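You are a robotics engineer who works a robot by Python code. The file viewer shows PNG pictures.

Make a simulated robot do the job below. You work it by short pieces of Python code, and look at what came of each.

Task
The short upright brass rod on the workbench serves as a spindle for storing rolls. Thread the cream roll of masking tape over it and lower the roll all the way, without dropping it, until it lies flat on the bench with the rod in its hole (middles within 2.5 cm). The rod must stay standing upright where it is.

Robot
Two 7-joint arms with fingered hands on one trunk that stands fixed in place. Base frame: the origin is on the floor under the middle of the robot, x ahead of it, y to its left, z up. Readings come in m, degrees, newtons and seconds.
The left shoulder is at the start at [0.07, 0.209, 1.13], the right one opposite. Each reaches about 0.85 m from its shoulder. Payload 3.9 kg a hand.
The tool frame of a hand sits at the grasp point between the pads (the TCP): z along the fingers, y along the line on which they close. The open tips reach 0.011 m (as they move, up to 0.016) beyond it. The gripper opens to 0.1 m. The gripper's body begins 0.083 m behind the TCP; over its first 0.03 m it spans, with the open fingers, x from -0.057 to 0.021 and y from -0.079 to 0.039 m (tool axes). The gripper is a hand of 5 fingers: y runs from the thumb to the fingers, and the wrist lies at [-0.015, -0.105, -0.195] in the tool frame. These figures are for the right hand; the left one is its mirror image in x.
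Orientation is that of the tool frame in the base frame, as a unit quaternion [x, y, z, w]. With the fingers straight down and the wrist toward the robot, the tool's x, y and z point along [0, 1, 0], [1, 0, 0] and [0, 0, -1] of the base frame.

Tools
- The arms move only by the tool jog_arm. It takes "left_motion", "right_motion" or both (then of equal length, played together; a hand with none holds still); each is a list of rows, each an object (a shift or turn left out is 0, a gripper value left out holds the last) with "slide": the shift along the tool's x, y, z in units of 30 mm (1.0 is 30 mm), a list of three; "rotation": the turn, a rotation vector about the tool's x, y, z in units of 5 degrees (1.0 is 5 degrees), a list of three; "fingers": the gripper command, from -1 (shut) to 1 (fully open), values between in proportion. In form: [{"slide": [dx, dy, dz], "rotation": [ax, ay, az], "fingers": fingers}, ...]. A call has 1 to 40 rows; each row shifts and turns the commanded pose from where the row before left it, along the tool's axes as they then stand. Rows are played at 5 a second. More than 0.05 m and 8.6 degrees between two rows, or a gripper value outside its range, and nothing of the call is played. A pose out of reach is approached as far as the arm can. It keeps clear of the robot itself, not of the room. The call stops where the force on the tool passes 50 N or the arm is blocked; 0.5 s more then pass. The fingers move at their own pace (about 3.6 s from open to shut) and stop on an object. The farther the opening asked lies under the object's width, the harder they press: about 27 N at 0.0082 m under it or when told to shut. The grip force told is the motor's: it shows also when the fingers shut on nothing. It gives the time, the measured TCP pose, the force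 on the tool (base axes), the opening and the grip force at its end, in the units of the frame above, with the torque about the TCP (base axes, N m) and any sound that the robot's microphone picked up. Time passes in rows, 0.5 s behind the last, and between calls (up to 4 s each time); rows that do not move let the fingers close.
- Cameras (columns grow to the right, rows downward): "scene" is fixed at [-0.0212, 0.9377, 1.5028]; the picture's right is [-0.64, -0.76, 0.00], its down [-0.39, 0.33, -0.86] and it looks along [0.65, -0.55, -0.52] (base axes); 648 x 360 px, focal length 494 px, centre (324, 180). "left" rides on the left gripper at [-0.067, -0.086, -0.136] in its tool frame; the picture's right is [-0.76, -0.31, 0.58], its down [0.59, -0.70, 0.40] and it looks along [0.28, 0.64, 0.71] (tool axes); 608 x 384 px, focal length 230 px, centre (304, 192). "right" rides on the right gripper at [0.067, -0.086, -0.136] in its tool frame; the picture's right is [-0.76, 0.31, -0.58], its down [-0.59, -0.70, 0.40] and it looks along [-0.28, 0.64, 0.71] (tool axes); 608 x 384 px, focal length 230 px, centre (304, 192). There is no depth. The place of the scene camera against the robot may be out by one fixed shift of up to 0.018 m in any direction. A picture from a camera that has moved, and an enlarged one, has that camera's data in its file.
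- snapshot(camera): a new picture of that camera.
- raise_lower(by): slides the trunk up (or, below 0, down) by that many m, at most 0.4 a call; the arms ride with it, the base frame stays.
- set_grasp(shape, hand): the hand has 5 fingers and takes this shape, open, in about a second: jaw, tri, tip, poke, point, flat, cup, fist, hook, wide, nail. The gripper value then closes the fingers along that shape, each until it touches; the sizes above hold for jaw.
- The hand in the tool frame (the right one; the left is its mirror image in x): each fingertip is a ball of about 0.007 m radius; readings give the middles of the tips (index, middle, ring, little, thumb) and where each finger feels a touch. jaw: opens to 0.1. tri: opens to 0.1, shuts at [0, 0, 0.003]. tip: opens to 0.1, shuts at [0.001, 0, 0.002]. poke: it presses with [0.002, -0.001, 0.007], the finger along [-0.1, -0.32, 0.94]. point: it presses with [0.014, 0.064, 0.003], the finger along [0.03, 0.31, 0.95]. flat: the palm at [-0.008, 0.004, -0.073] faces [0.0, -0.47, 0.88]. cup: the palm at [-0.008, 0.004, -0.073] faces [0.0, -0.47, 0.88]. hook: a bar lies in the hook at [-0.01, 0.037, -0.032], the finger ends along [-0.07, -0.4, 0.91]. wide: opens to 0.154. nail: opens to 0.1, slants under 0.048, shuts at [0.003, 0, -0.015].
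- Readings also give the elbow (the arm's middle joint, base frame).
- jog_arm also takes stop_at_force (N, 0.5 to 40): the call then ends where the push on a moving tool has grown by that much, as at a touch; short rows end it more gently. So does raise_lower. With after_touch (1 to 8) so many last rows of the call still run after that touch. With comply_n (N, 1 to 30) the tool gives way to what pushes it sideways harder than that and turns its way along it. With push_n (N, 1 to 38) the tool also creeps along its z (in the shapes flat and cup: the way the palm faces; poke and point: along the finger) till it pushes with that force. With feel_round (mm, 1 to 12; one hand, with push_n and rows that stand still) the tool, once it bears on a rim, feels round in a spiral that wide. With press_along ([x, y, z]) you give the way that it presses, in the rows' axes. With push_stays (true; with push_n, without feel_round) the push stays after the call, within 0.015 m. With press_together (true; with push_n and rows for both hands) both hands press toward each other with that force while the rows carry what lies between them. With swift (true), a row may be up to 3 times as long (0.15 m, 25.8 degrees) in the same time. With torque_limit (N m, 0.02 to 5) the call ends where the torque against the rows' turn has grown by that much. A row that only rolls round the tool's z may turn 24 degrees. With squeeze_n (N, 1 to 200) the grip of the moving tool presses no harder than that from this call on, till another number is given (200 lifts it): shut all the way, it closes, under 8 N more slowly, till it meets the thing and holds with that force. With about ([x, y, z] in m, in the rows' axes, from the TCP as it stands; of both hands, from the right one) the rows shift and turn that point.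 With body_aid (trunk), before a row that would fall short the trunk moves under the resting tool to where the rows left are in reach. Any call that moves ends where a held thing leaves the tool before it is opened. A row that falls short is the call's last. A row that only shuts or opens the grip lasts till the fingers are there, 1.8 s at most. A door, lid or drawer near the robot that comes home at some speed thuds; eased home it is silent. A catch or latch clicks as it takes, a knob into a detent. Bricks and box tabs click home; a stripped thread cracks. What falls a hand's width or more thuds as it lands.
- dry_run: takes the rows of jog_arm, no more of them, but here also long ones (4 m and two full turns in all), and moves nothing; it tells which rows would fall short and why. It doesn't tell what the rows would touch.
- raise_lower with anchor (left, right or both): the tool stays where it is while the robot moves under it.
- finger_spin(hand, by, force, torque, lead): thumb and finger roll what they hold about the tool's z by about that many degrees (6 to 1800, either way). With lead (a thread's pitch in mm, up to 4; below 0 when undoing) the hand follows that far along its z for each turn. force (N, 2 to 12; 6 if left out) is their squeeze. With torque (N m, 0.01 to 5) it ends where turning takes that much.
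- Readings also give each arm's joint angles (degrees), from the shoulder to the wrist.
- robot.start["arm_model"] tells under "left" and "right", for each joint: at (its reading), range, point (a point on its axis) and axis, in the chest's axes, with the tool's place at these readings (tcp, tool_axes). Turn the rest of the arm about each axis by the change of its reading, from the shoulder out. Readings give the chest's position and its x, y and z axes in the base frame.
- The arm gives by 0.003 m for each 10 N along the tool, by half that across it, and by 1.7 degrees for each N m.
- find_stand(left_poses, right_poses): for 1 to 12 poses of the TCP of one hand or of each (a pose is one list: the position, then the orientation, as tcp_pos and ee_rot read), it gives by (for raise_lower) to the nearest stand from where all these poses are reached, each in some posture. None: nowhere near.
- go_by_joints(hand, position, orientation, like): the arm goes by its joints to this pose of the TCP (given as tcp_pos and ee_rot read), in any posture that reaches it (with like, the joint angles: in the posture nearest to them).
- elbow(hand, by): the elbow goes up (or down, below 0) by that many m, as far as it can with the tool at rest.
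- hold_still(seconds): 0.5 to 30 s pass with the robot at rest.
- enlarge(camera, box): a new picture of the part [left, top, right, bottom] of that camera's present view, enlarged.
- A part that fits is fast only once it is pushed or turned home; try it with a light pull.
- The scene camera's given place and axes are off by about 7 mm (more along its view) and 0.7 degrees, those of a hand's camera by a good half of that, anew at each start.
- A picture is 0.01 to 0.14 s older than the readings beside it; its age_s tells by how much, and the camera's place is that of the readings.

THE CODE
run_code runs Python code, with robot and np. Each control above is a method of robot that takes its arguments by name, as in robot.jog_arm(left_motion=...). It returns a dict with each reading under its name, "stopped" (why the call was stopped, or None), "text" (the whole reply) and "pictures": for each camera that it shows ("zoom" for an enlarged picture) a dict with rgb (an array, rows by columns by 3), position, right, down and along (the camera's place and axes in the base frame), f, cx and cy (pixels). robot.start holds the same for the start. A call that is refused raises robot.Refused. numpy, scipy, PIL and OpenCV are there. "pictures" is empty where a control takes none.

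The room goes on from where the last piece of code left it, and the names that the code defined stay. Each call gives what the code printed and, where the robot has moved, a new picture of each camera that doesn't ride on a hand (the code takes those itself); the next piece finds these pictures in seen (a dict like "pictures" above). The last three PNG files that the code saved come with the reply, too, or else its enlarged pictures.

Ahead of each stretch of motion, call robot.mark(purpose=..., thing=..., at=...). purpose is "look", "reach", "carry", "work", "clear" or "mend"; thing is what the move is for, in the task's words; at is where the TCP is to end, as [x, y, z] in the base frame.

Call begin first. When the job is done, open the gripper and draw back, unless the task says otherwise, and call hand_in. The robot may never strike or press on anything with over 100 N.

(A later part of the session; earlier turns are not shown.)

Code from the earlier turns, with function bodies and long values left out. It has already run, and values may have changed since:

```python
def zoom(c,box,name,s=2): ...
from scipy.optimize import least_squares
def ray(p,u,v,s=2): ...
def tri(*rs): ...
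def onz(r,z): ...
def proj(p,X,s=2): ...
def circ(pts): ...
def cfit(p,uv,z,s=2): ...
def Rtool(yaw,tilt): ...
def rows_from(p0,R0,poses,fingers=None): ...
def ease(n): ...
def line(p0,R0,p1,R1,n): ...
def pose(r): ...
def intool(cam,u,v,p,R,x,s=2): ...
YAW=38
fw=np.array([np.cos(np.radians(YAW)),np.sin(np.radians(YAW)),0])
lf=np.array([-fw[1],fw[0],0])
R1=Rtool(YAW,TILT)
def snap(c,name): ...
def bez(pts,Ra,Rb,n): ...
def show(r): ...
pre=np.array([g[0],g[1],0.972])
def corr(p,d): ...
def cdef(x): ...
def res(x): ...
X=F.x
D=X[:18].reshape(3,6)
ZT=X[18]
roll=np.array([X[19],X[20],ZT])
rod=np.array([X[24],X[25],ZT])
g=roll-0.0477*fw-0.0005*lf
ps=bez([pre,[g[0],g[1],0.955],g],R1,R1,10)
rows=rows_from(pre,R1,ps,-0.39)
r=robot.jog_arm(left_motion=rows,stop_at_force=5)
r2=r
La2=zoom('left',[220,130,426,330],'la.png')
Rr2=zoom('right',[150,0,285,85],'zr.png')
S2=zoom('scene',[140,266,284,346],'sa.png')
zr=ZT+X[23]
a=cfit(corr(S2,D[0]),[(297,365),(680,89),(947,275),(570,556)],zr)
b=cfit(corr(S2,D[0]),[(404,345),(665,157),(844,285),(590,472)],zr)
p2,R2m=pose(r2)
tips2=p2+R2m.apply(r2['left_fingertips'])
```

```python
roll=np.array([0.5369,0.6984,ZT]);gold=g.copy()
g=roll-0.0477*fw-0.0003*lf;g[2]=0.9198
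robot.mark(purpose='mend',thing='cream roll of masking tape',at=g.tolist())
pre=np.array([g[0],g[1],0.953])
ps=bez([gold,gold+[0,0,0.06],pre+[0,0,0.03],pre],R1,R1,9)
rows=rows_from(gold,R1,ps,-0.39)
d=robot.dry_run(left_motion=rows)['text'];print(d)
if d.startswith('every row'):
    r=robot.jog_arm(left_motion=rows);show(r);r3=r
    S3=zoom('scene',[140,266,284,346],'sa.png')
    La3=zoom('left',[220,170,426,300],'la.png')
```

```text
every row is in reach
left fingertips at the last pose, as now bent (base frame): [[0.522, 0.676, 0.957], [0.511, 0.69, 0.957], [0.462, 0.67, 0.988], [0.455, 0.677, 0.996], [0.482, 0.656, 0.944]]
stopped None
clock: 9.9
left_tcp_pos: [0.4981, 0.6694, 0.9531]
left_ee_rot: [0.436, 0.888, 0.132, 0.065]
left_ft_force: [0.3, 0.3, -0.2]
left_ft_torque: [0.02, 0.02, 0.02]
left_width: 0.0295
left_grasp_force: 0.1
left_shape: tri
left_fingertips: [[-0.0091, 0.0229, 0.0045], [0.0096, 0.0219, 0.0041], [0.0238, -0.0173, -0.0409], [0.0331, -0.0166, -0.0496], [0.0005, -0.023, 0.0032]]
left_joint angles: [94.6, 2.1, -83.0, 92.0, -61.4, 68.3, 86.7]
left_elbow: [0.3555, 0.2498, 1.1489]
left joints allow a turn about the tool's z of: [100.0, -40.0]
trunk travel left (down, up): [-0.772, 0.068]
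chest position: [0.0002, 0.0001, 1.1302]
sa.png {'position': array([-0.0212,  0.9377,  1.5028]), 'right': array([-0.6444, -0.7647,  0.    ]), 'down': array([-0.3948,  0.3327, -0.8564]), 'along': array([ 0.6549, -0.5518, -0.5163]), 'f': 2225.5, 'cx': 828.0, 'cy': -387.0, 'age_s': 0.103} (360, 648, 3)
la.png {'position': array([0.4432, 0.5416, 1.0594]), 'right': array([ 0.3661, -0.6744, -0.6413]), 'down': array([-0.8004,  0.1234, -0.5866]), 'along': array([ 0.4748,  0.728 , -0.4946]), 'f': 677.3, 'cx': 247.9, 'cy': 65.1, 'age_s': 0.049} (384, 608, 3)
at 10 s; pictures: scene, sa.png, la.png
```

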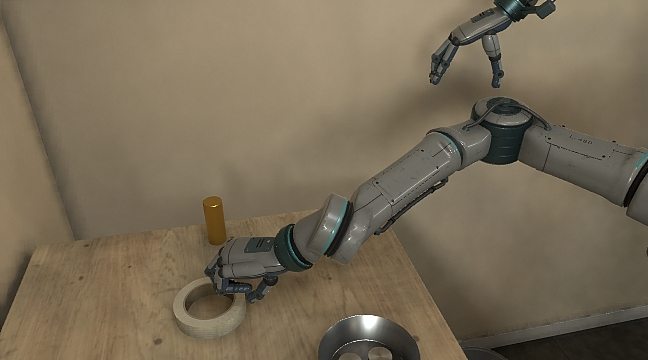

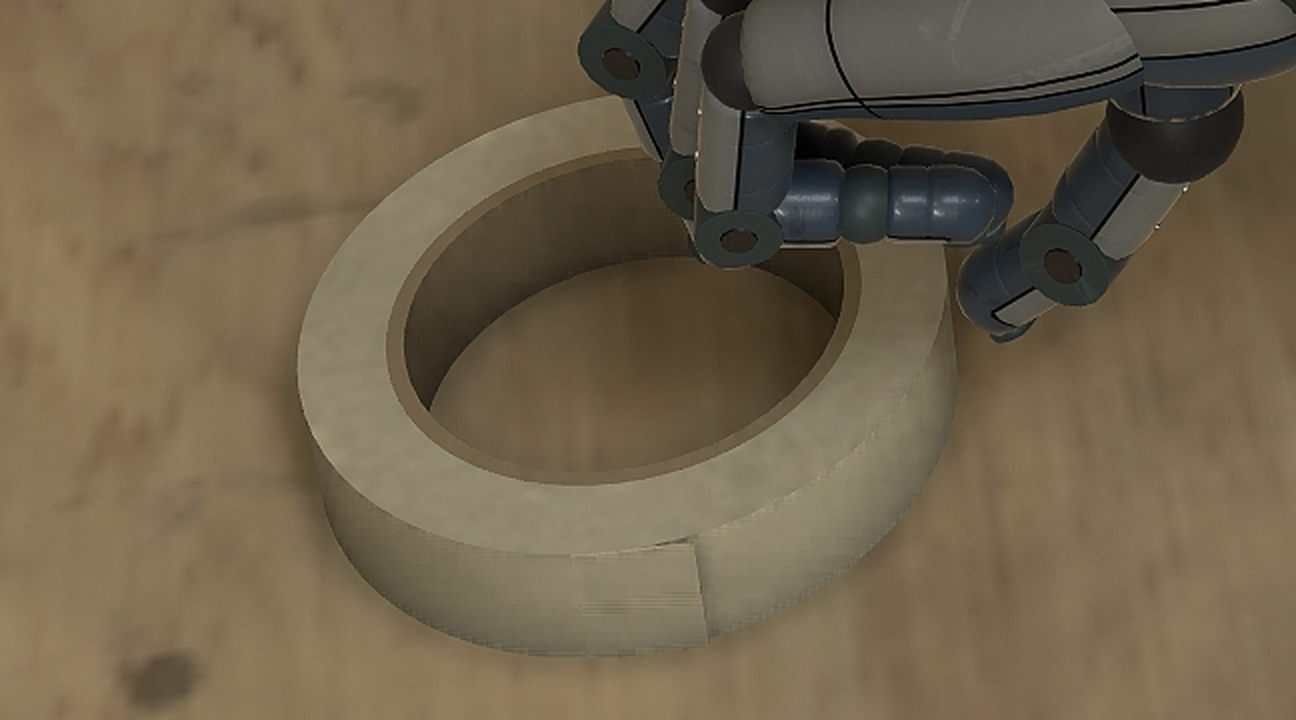

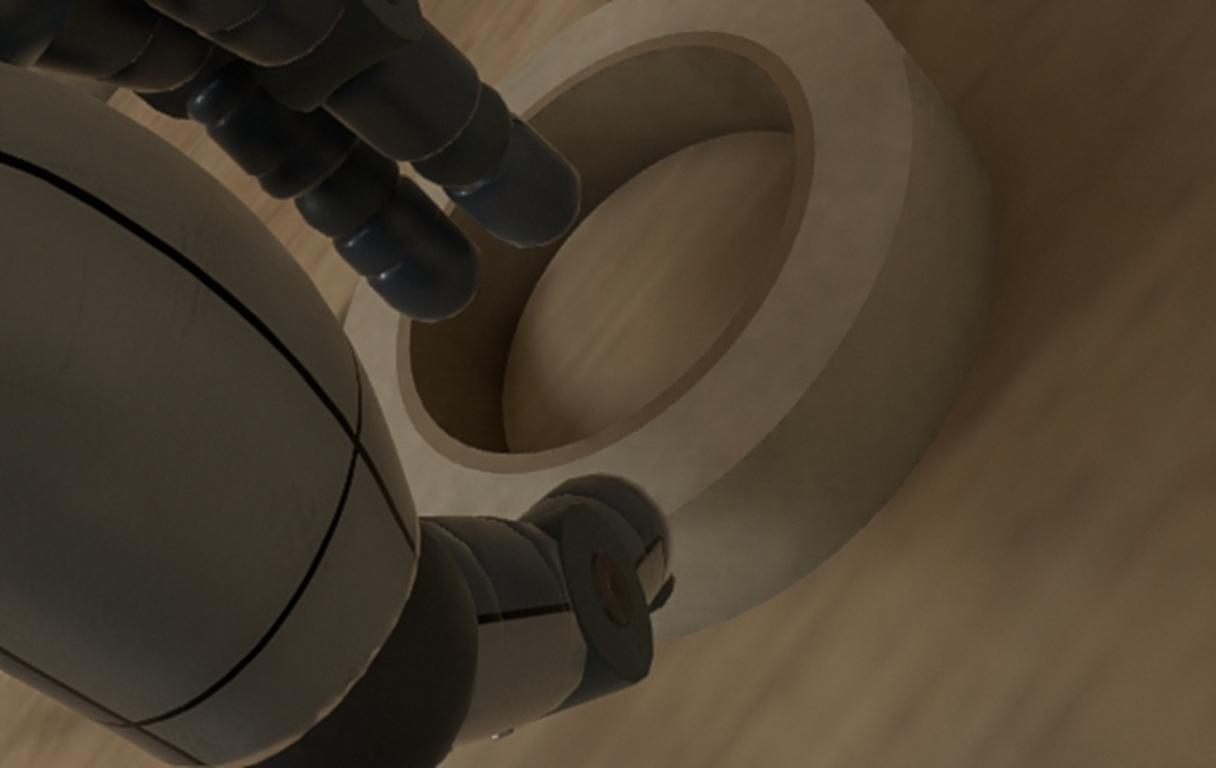

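```python
print(cfit(corr(La3,D[1]),[(695,46),(796,150),(515,454),(410,345)],zr))
g=g+np.array([0.001,0,0.0002])
robot.mark(purpose='reach',thing='cream roll of masking tape',at=g.tolist())
rows=rows_from(pre,R1,line(pre,R1,g,R1,7),-0.39)
r=robot.jog_arm(left_motion=rows,stop_at_force=5);show(r);r4=r
S4=zoom('scene',[140,266,284,346],'sa.png')
La4=zoom('left',[200,130,430,310],'la.png')
```

```text
(array([0.5374, 0.6984, 0.0379]), np.float64(4.324083637709253e-05))
stopped None
clock: 11.9
left_tcp_pos: [0.4995, 0.6683, 0.9213]
left_ee_rot: [0.435, 0.888, 0.133, 0.065]
left_ft_force: [0.4, -0.2, 0.5]
left_ft_torque: [-0.01, -0.01, 0.0]
left_width: 0.0295
left_grasp_force: 0.0
left_shape: tri
left_fingertips: [[-0.0091, 0.0229, 0.0045], [0.0096, 0.0219, 0.0041], [0.0238, -0.0173, -0.0409], [0.0331, -0.0166, -0.0496], [0.0005, -0.023, 0.0032]]
left_joint angles: [91.3, 2.5, -80.6, 91.2, -56.5, 66.6, 85.2]
left_elbow: [0.3557, 0.2517, 1.1327]
left joints allow a turn about the tool's z of: [90.0, -40.0]
trunk travel left (down, up): [-0.772, 0.068]
chest position: [-0.0001, -0.0009, 1.1302]
sa.png {'position': array([-0.0212,  0.9377,  1.5028]), 'right': array([-0.6444, -0.7647,  0.    ]), 'down': array([-0.3948,  0.3327, -0.8564]), 'along': array([ 0.6549, -0.5518, -0.5163]), 'f': 2225.5, 'cx': 828.0, 'cy': -387.0, 'age_s': 0.108} (360, 648, 3)
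la.png {'position': array([0.4438, 0.5423, 1.0272]), 'right': array([ 0.3664, -0.6731, -0.6424]), 'down': array([-0.8002,  0.1244, -0.5867]), 'along': array([ 0.4748,  0.729 , -0.493 ]), 'f': 489.5, 'cx': 280.5, 'cy': 132.3, 'age_s': 0.02} (384, 608, 3)
at 12 s; pictures: scene, sa.png, la.png
```

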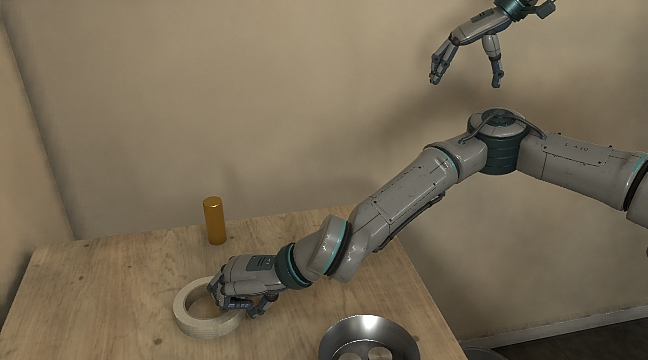

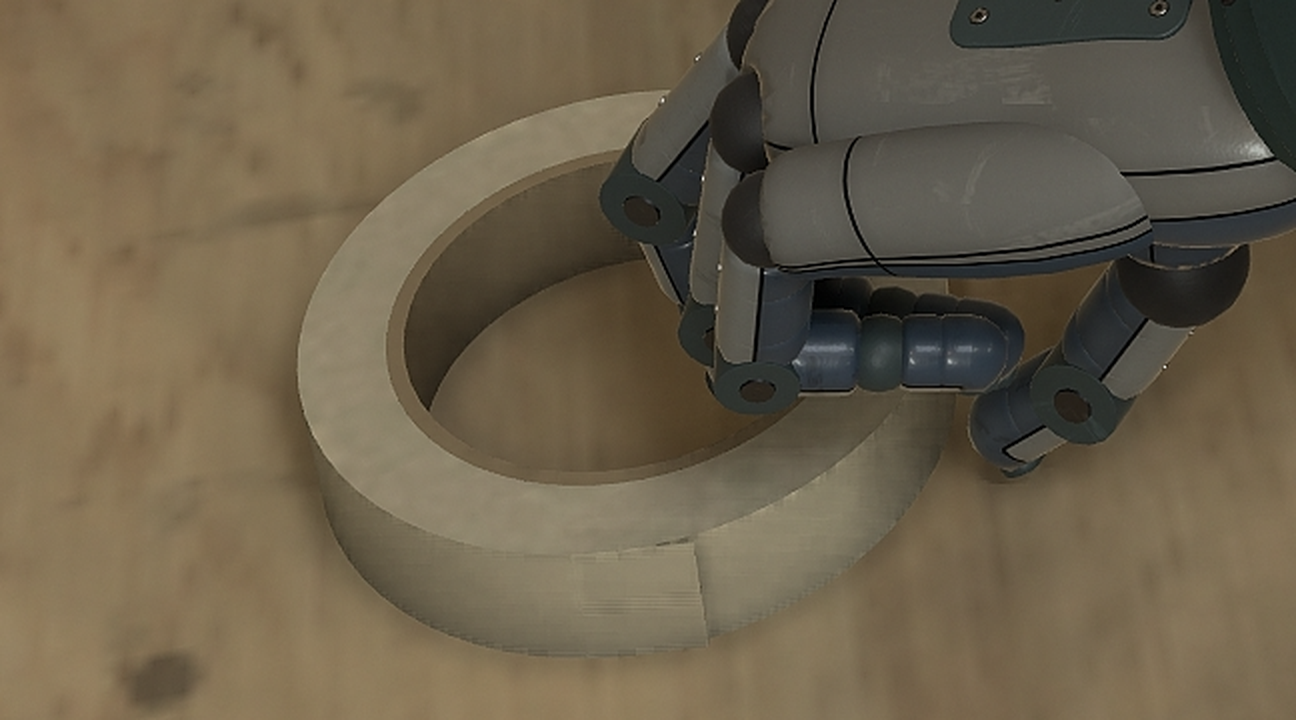

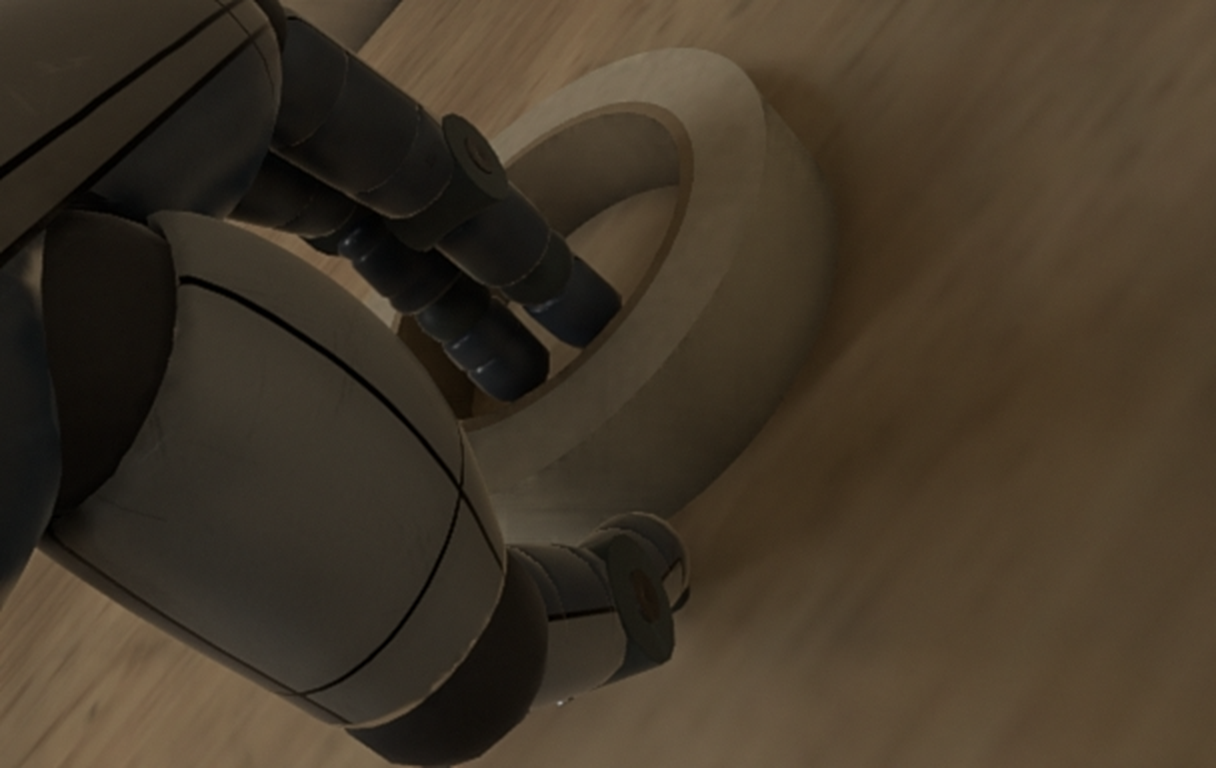

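```python
g2=g+[0,0,-0.003]
ps=[(g+[0,0,-0.001],R1),(g2,R1)]+[(g2,R1)]*5
rows=rows_from(g,R1,ps,[-0.48,-0.56,-1,-1,-1,-1,-1])
r=robot.jog_arm(left_motion=rows,squeeze_n=13);show(r);r5=r
S5=zoom('scene',[140,266,284,346],'sa.png')
La5=zoom('left',[200,130,430,310],'la.png')
```

```text
stopped None
clock: 14.0
left_tcp_pos: [0.4983, 0.6687, 0.9197]
left_ee_rot: [0.434, 0.889, 0.132, 0.065]
left_ft_force: [0.2, 0.3, 3.7]
left_mean force: [0.28, 0.12, 2.09]
left_ft_torque: [-0.09, 0.06, -0.01]
left_width: 0.0198
left_grasp_force: 13.3
left_shape: tri
left_fingertips: [[-0.0092, 0.0141, 0.0038], [0.0094, 0.0165, 0.0026], [0.023, -0.0196, -0.0548], [0.0319, -0.017, -0.0622], [0.0001, -0.0143, 0.0022]]
left_touch: [[-0.0097, 0.0121, -0.001], [0.0106, 0.011, 0.0027], -, -, [-0.0011, -0.0086, 0.0027]]
left_joint angles: [91.2, 2.5, -80.4, 91.1, -56.3, 66.4, 85.2]
left_elbow: [0.3564, 0.2496, 1.1302]
left joints allow a turn about the tool's z of: [90.0, -40.0]
trunk travel left (down, up): [-0.772, 0.068]
chest position: [-0.0002, -0.0011, 1.1302]
sa.png {'position': array([-0.0212,  0.9377,  1.5028]), 'right': array([-0.6444, -0.7647,  0.    ]), 'down': array([-0.3948,  0.3327, -0.8564]), 'along': array([ 0.6549, -0.5518, -0.5163]), 'f': 2225.5, 'cx': 828.0, 'cy': -387.0, 'age_s': 0.095} (360, 648, 3)
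la.png {'position': array([0.4451, 0.5416, 1.0245]), 'right': array([ 0.3646, -0.6746, -0.6418]), 'down': array([-0.8007,  0.1248, -0.5859]), 'along': array([ 0.4754,  0.7276, -0.4946]), 'f': 489.5, 'cx': 280.5, 'cy': 132.3, 'age_s': 0.041} (384, 608, 3)
at 14 s; pictures: scene, sa.png, la.png
```

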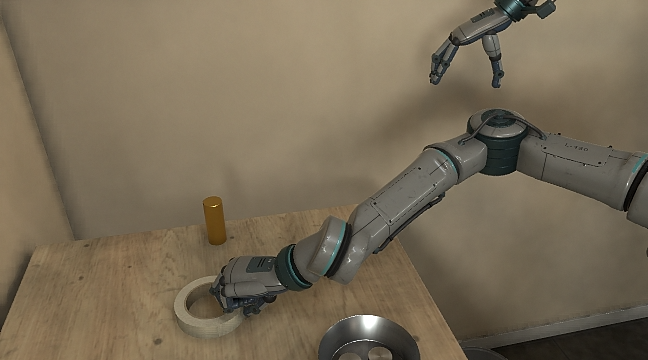

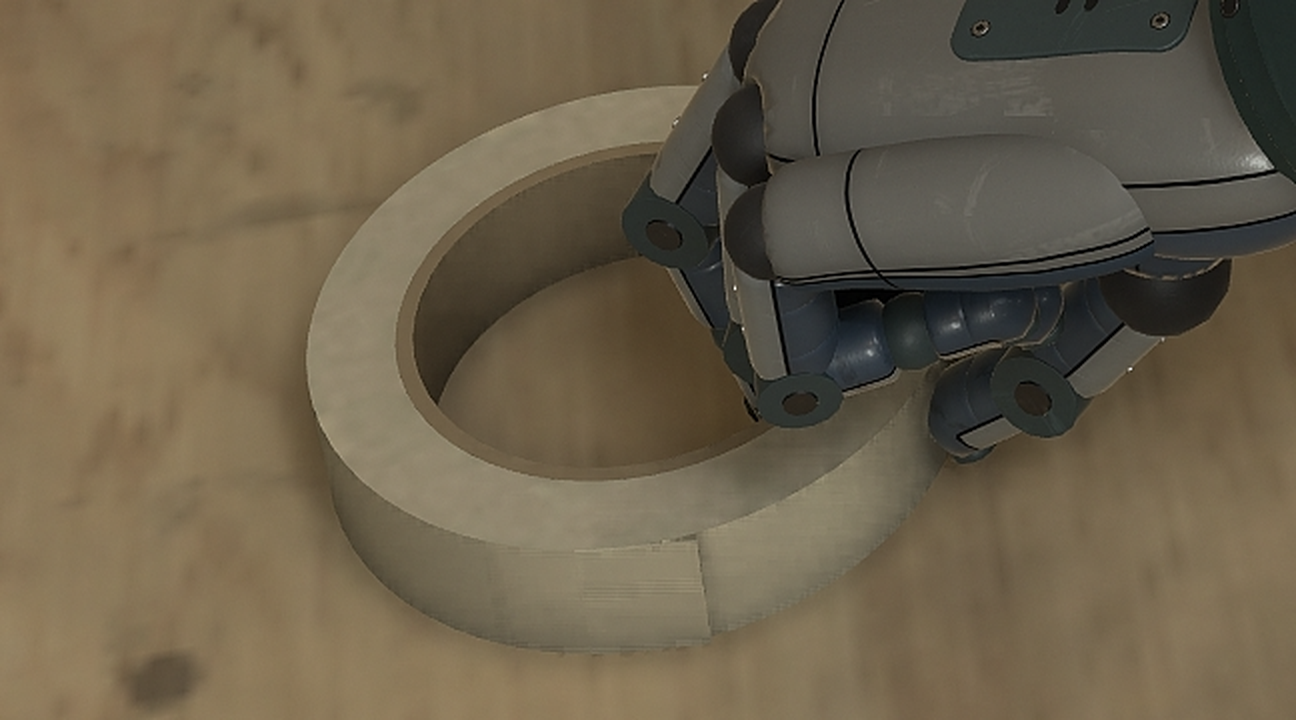

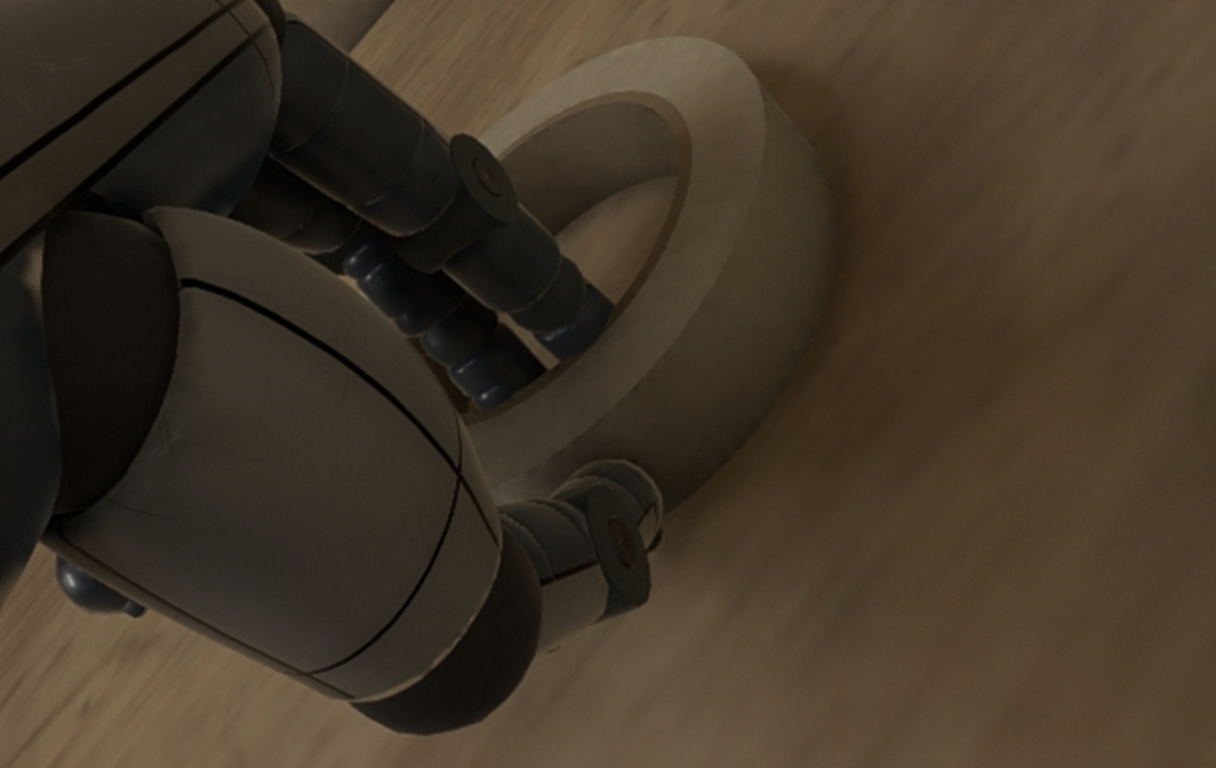

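```python
place=rod-0.061*fw;place[2]=0.92
robot.mark(purpose='carry',thing='cream roll of masking tape',at=place.tolist())
up=g2+[0.003,-0.002,0.04]
rows=rows_from(g2,R1,bez([g2,g2+[0,0,0.025],up],R1,R1,6))
r=robot.jog_arm(left_motion=rows);show(r);r6=r
S6=zoom('scene',[135,246,279,326],'sa.png')
La6=zoom('left',[200,130,430,310],'la.png')
```

```text
stopped None
clock: 15.5
left_tcp_pos: [0.5026, 0.6654, 0.9581]
left_ee_rot: [0.435, 0.888, 0.132, 0.064]
left_ft_force: [-0.9, 0.7, -1.7]
left_ft_torque: [-0.02, 0.04, -0.02]
left_width: 0.0155
left_grasp_force: 13.0
left_shape: tri
left_fingertips: [[-0.0083, 0.0137, 0.0034], [0.0081, 0.0149, 0.0035], [0.0224, -0.0179, -0.0545], [0.0321, -0.017, -0.0631], [-0.0005, -0.015, 0.0014]]
left_touch: [[-0.0086, 0.01, -0.0011], [0.0095, 0.0089, 0.0013], -, -, [-0.0006, -0.009, 0.0023]]
left_joint angles: [95.3, 1.6, -83.2, 91.9, -62.3, 67.8, 87.6]
left_elbow: [0.36, 0.246, 1.1524]
left joints allow a turn about the tool's z of: [100.0, -40.0]
trunk travel left (down, up): [-0.772, 0.068]
chest position: [0.0001, -0.0009, 1.1301]
sa.png {'position': array([-0.0212,  0.9377,  1.5028]), 'right': array([-0.6444, -0.7647,  0.    ]), 'down': array([-0.3948,  0.3327, -0.8564]), 'along': array([ 0.6549, -0.5518, -0.5163]), 'f': 2225.5, 'cx': 850.5, 'cy': -297.0, 'age_s': 0.115} (360, 648, 3)
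la.png {'position': array([0.4466, 0.5401, 1.0631]), 'right': array([ 0.3627, -0.6747, -0.6428]), 'down': array([-0.803 ,  0.1238, -0.583 ]), 'along': array([ 0.473 ,  0.7276, -0.4969]), 'f': 489.5, 'cx': 280.5, 'cy': 132.3, 'age_s': 0.028} (384, 608, 3)
at 16 s; pictures: scene, sa.png, la.png
```

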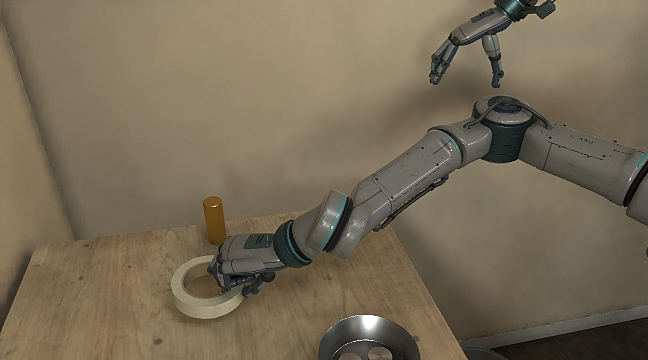

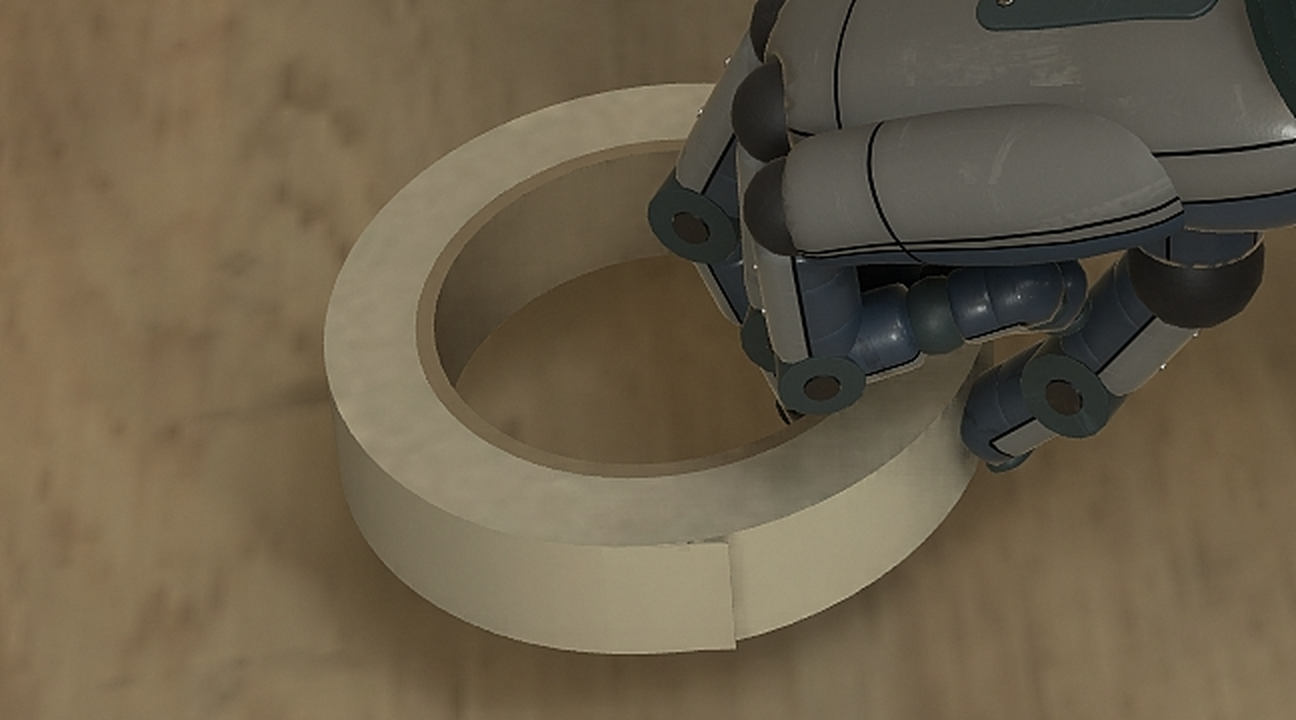

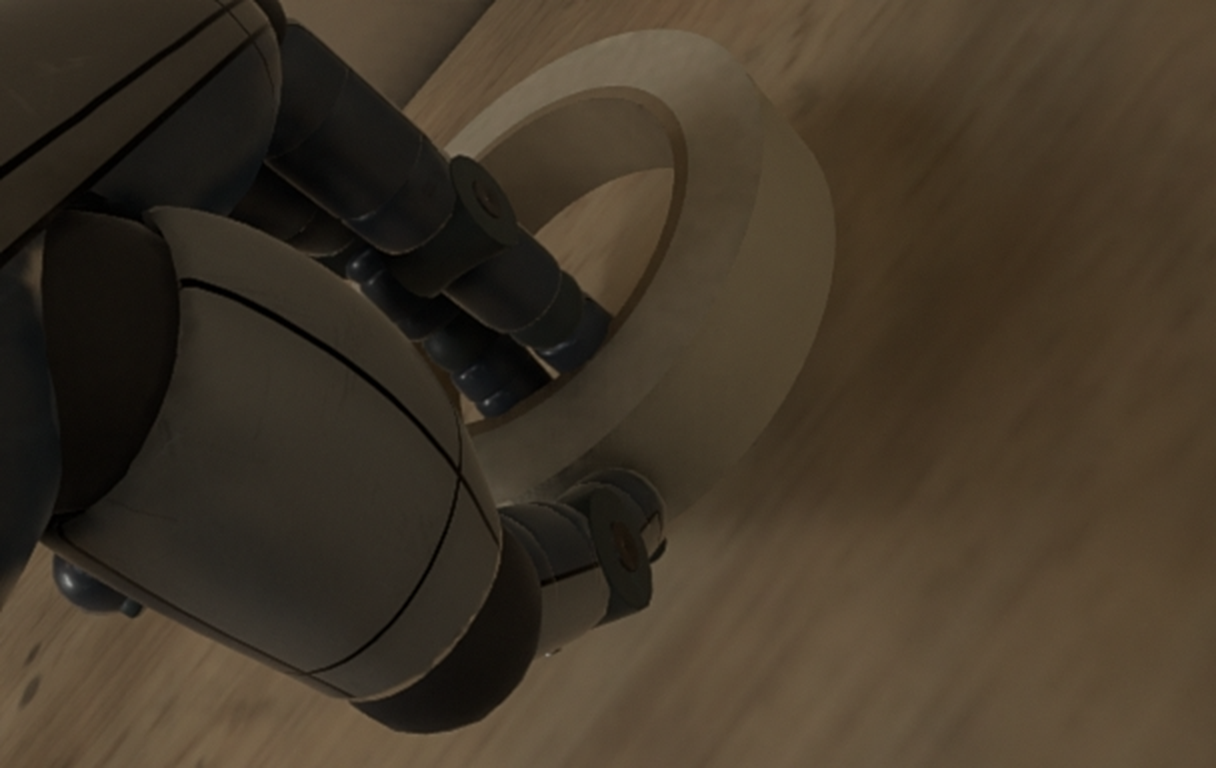

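```python
RO,RI,HH=0.0559,0.0379,0.0247
def rollfit(obs,c0):
    def rs(q):
        n=np.array([0,0,1.])-fw*q[3]-lf*q[4];n/=np.linalg.norm(n);o=[]
        for cam,kind,uvs in obs:
            c=q[:3]-n*HH*(kind[1]=='b');R=RO if kind[0]=='o' else RI
            for uv in uvs:
                a,d=ray(cam,*uv);x=a+d*((c-a)@n)/(d@n);o.append(np.linalg.norm(x-c)-R)
        return np.array(o)*1000
    f=least_squares(rs,[*c0,0,0],loss='soft_l1',x_scale=0.01)
    print('top centre',f.x[:3],'far up/left up deg',np.degrees(np.arctan(f.x[3:])),'res mm',np.abs(f.fun).max());return f.x
cs=corr(S6,D[0]);cl=corr(La6,D[1])
q6=rollfit([(cs,'ot',[(324,340),(690,83),(625,546),(728,536)]),(cs,'it',[(434,325),(680,152),(635,464)]),(cs,'ob',[(630,654)]),(cs,'ib',[(455,386),(665,255)]),
 (cl,'ot',[(665,29),(447,149)]),(cl,'it',[(618,97),(674,170),(472,421)]),(cl,'ib',[(660,168)]),(cl,'ob',[(835,235)])],[0.54,0.695,0.965])
p6,R6=pose(r6);dd=q6[:3]-p6;print('rel fw,lf,z',dd@fw,dd@lf,dd[2])
pip=intool(cs,689,227,p6,R6,0.017);print(pip);w=R6.apply(pip);print('pip fw',w@fw,w[2])
```

```text
top centre [0.5374 0.6942 0.966 ] far up/left up deg [ 3.5361 -0.3655] res mm 0.3366593428431666
rel fw,lf,z 0.04518713125869819 0.0013034636015332867 0.007934299876728335
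[ 0.017   0.0404 -0.031 ]
pip fw 0.029732091735727738 0.04140487761872639
at 16 s; pictures: none, as the robot has not moved
```

```python
place=rod-0.060*fw+0.002*lf;place[2]=0.919
hov=rod-0.052*fw+0.001*lf;hov[2]=1.024
ps=bez([up,up+[0.02,-0.012,0.10],hov+[-0.025,0.015,0.03],hov],R1,R1,16)
for q,_ in ps:print(np.round([np.linalg.norm((q+0.045*fw-rod)[:2])-0.073,q[2]-0.021-0.989],3),end=' ')
rows=rows_from(up,R1,ps)
d=robot.dry_run(left_motion=rows_from(up,R1,ps+[(place,R1)]))['text'];print(d)
if d.startswith('every row'):
    robot.mark(purpose='carry',thing='cream roll of masking tape',at=place.tolist())
    r=robot.jog_arm(left_motion=rows);show(r);r7=r
    S7=zoom('scene',[125,150,305,250],'sa.png')
    La7=zoom('left',[220,130,470,310],'la.png')
    Rr7=zoom('right',[180,0,315,85],'zr.png')
```

```text
[ 0.108 -0.05 ] [ 0.106 -0.041] [ 0.1   -0.028] [ 0.091 -0.013] [0.079 0.001] [0.062 0.013] [0.043 0.023] [0.022 0.029] [0.001 0.032] [-0.019  0.032] [-0.036  0.03 ] [-0.049  0.026] [-0.058  0.022] [-0.063  0.018] [-0.065  0.015] [-0.066  0.014] every row is in reach
left fingertips at the last pose, as now bent (base frame): [[0.66, 0.565, 0.92], [0.65, 0.578, 0.921], [0.603, 0.56, 0.967], [0.597, 0.567, 0.975], [0.633, 0.554, 0.914]]
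stopped None
clock: 19.0
left_tcp_pos: [0.6509, 0.5673, 1.0245]
left_ee_rot: [0.434, 0.889, 0.132, 0.064]
left_ft_force: [-0.2, 0.4, -0.3]
left_ft_torque: [-0.04, 0.03, -0.03]
left_width: 0.0152
left_grasp_force: 13.3
left_shape: tri
left_fingertips: [[-0.0085, 0.0143, 0.0034], [0.0081, 0.0149, 0.0035], [0.0224, -0.0179, -0.0545], [0.0321, -0.017, -0.0631], [-0.0005, -0.015, 0.0014]]
left_touch: [[-0.0104, 0.0091, -0.001], [0.0096, 0.0098, 0.002], -, -, [-0.0005, -0.0102, 0.0037]]
left_joint angles: [96.2, -10.6, -90.3, 77.1, -78.3, 55.2, 124.4]
left_elbow: [0.3591, 0.1841, 1.1631]
left joints allow a turn about the tool's z of: [80.0, -20.0]
trunk travel left (down, up): [-0.772, 0.068]
chest position: [0.0002, -0.0008, 1.1303]
sa.png {'position': array([-0.0212,  0.9377,  1.5028]), 'right': array([-0.6444, -0.7647,  0.    ]), 'down': array([-0.3948,  0.3327, -0.8564]), 'along': array([ 0.6549, -0.5518, -0.5163]), 'f': 1780.4, 'cx': 716.4, 'cy': 108.0, 'age_s': 0.09} (360, 648, 3)
la.png {'position': array([0.5955, 0.4402, 1.1297]), 'right': array([ 0.3653, -0.6743, -0.6418]), 'down': array([-0.8013,  0.1233, -0.5855]), 'along': array([ 0.4738,  0.7282, -0.4952]), 'f': 489.5, 'cx': 216.5, 'cy': 132.3, 'age_s': 0.036} (384, 608, 3)
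zr.png {'position': array([0.394 , 0.133 , 1.3036]), 'right': array([ 0.7465, -0.3327,  0.5761]), 'down': array([-0.0981, -0.9115, -0.3995]), 'along': array([ 0.658 ,  0.2418, -0.7131]), 'f': 1033.5, 'cx': 558.5, 'cy': 864.7, 'age_s': 0.031} (384, 608, 3)
at 19 s; pictures: scene, sa.png, la.png, zr.png
```

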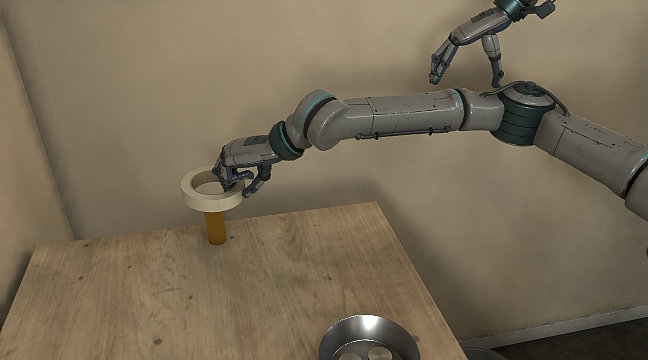

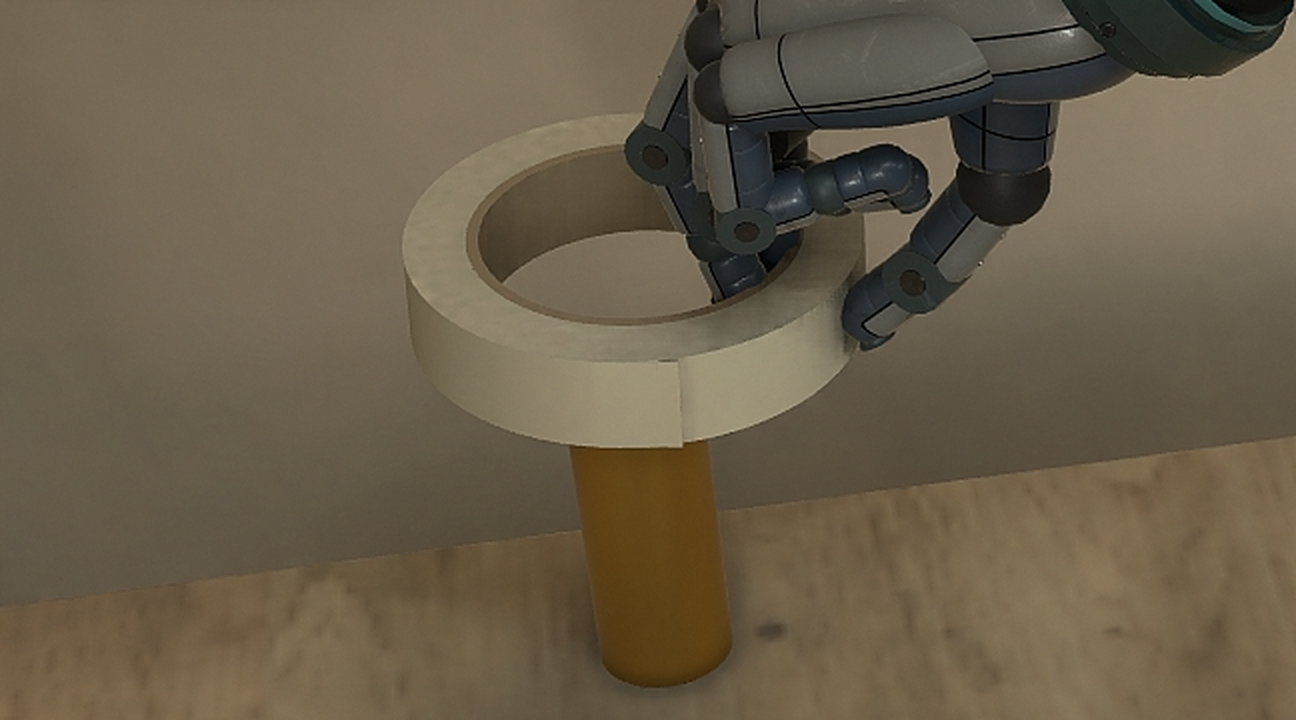

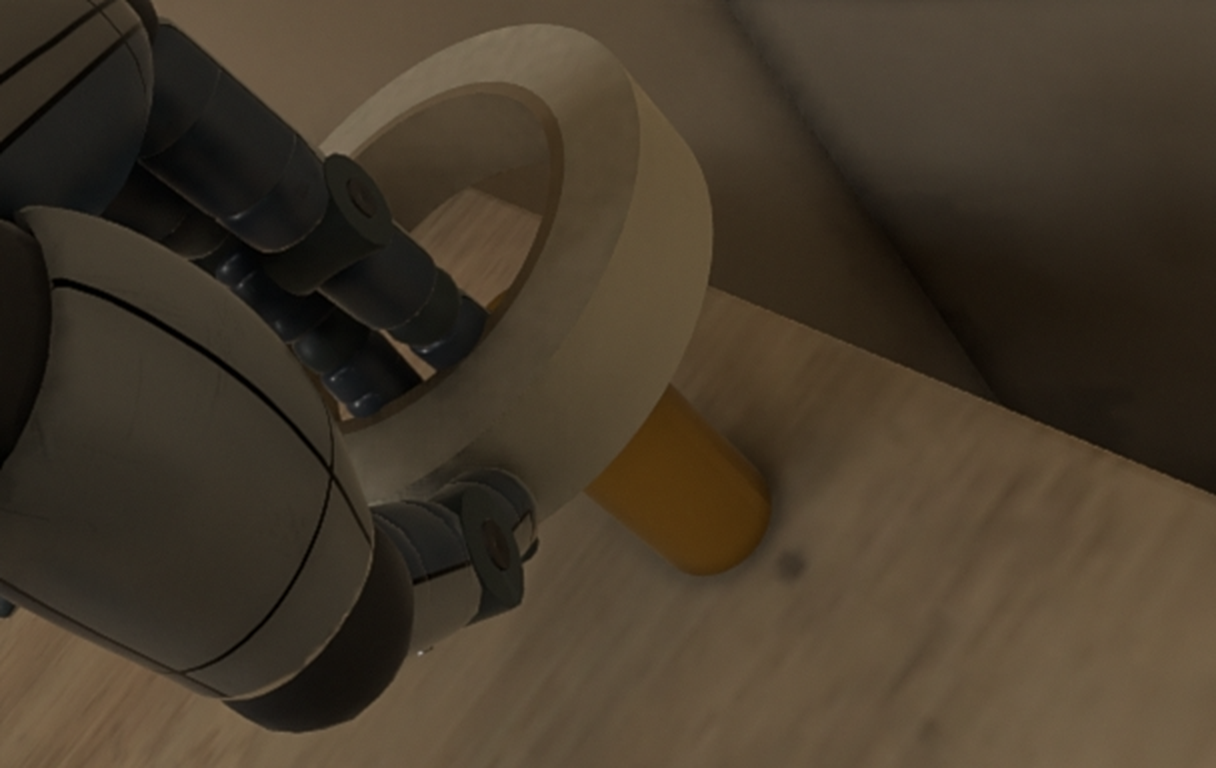

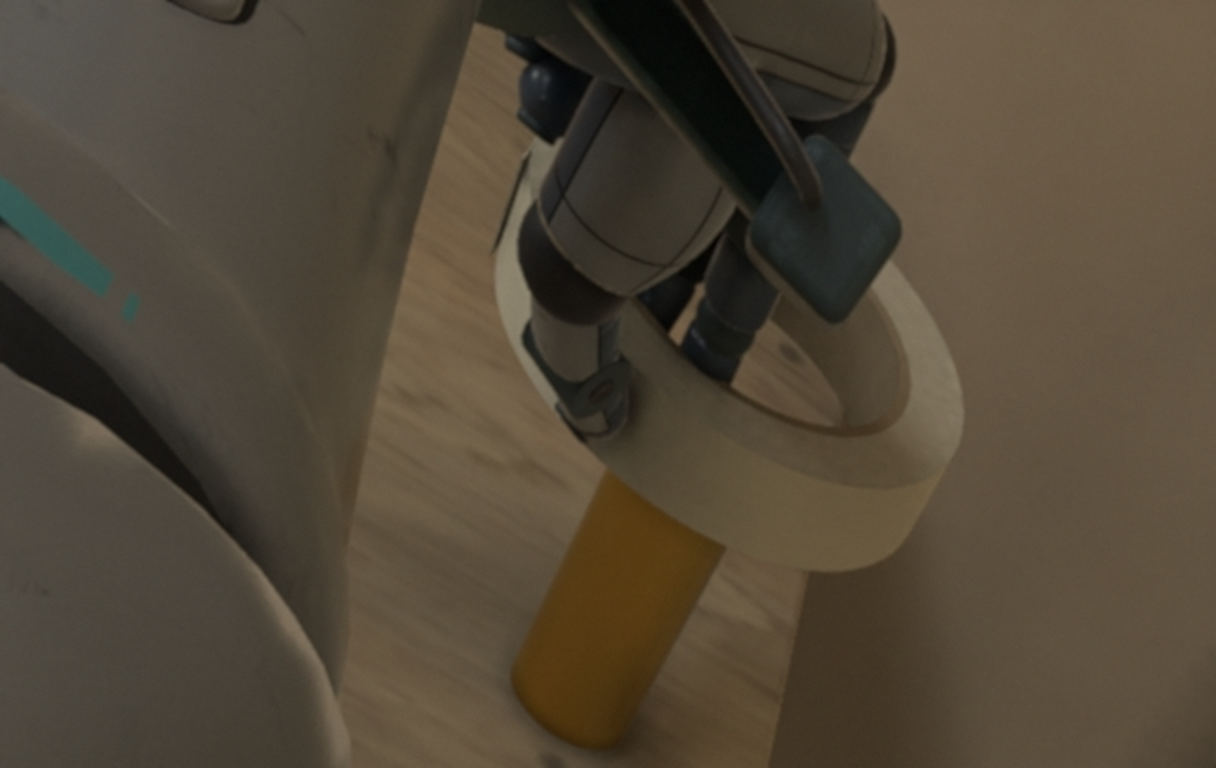

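```python
cs=corr(S7,D[0]);cl=corr(La7,D[1]);cr=corr(Rr7,D[2])
q7=rollfit([(cs,'ot',[(402,248),(640,113),(625,362)]),(cs,'it',[(479,240),(625,151),(630,319)]),(cs,'ob',[(630,448)]),(cs,'ib',[(503,284),(660,230)]),
 (cl,'ot',[(540,24),(319,147),(638,140)]),(cl,'it',[(488,92),(548,170)]),(cl,'ob',[(713,235)]),
 (cr,'ot',[(964,410),(875,488)]),(cr,'it',[(900,380),(850,427)]),(cr,'ob',[(830,572),(494,270)])],[0.687,0.595,1.032])
p7,R7=pose(r7);dd=q7[:3]-p7;print('rel fw,lf,z',dd@fw,dd@lf,dd[2])
print('rod',cfit(cs,[(602,660),(655,687),(732,645),(700,677)],ZT),cfit(cl,[(772,505),(705,575),(750,552),(680,567)],ZT),cfit(cr,[(511,680),(595,749),(623,735),(545,728)],ZT))
pip=intool(cs,654,157,p7,R7,0.017);print(pip);w=R7.apply(pip);print('pip fw',w@fw,w[2]);print(p7-hov)
```

```text
top centre [0.6866 0.5939 1.0324] far up/left up deg [ 4.6765 -0.6654] res mm 1.0588661465568832
rel fw,lf,z 0.04447282309293131 -0.0010231140435463348 0.007915431127222483
rod (array([0.6932, 0.5977, 0.0173]), np.float64(6.734164164299075e-05)) (array([0.6942, 0.5986, 0.0173]), np.float64(0.00039055072223971934)) (array([0.6932, 0.5983, 0.0172]), np.float64(3.9315537755935104e-07))
[ 0.017   0.0392 -0.0315]
pip fw 0.028343330521053946 0.04154602922818833
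[-0.0007  0.0008  0.0005]
at 19 s; pictures: none, as the robot has not moved
```

```python
rod=np.array([0.6935,0.598,ZT]);R2t=Rtool(YAW,15)
place=rod-0.060*fw+0.0015*lf;place[2]=0.919
mid=place.copy();mid[2]=0.956
robot.mark(purpose='carry',thing='cream roll of masking tape',at=place.tolist())
ps=bez([hov,[*mid[:2],0.985],mid],R1,R2t,12)
r=robot.jog_arm(left_motion=rows_from(hov,R1,ps),stop_at_force=3.5);show(r);r8=r
S8=zoom('scene',[135,175,297,265],'sa.png')
La8=zoom('left',[200,85,470,295],'la.png')
Rr8=zoom('right',[180,15,315,100],'zr.png')
```

```text
stopped None
clock: 22.4
left_tcp_pos: [0.6449, 0.5628, 0.9573]
left_ee_rot: [0.436, 0.89, 0.117, 0.059]
left_ft_force: [-0.1, -0.5, -0.2]
left_ft_torque: [-0.01, -0.01, 0.04]
left_width: 0.016
left_grasp_force: 12.9
left_shape: tri
left_fingertips: [[-0.0082, 0.0151, 0.0042], [0.0081, 0.0149, 0.0035], [0.0224, -0.0179, -0.0545], [0.0321, -0.017, -0.0631], [-0.0013, -0.0154, 0.002]]
left_touch: [[-0.0099, 0.011, -0.0027], [0.0101, 0.0095, 0.0021], -, -, [-0.002, -0.0106, 0.0035]]
left_joint angles: [90.6, -11.2, -87.1, 78.7, -70.7, 52.0, 121.4]
left_elbow: [0.3582, 0.1819, 1.133]
left joints allow a turn about the tool's z of: [80.0, -20.0]
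trunk travel left (down, up): [-0.772, 0.068]
chest position: [-0.0012, 0.0013, 1.1318]
sa.png {'position': array([-0.0212,  0.9377,  1.5028]), 'right': array([-0.6444, -0.7647,  0.    ]), 'down': array([-0.3948,  0.3327, -0.8564]), 'along': array([ 0.6549, -0.5518, -0.5163]), 'f': 1978.2, 'cx': 756.0, 'cy': 20.0, 'age_s': 0.077} (360, 648, 3)
la.png {'position': array([0.5909, 0.4379, 1.0667]), 'right': array([ 0.351 , -0.6892, -0.6339]), 'down': array([-0.8137,  0.1105, -0.5706]), 'along': array([ 0.4633,  0.7161, -0.5221]), 'f': 419.6, 'cx': 247.3, 'cy': 195.7, 'age_s': 0.023} (384, 608, 3)
zr.png {'position': array([0.394 , 0.1331, 1.3036]), 'right': array([ 0.7465, -0.3327,  0.5761]), 'down': array([-0.098 , -0.9115, -0.3994]), 'along': array([ 0.658 ,  0.2417, -0.7131]), 'f': 1033.5, 'cx': 558.5, 'cy': 797.7, 'age_s': 0.051} (384, 608, 3)
at 22 s; pictures: scene, sa.png, la.png, zr.png
```

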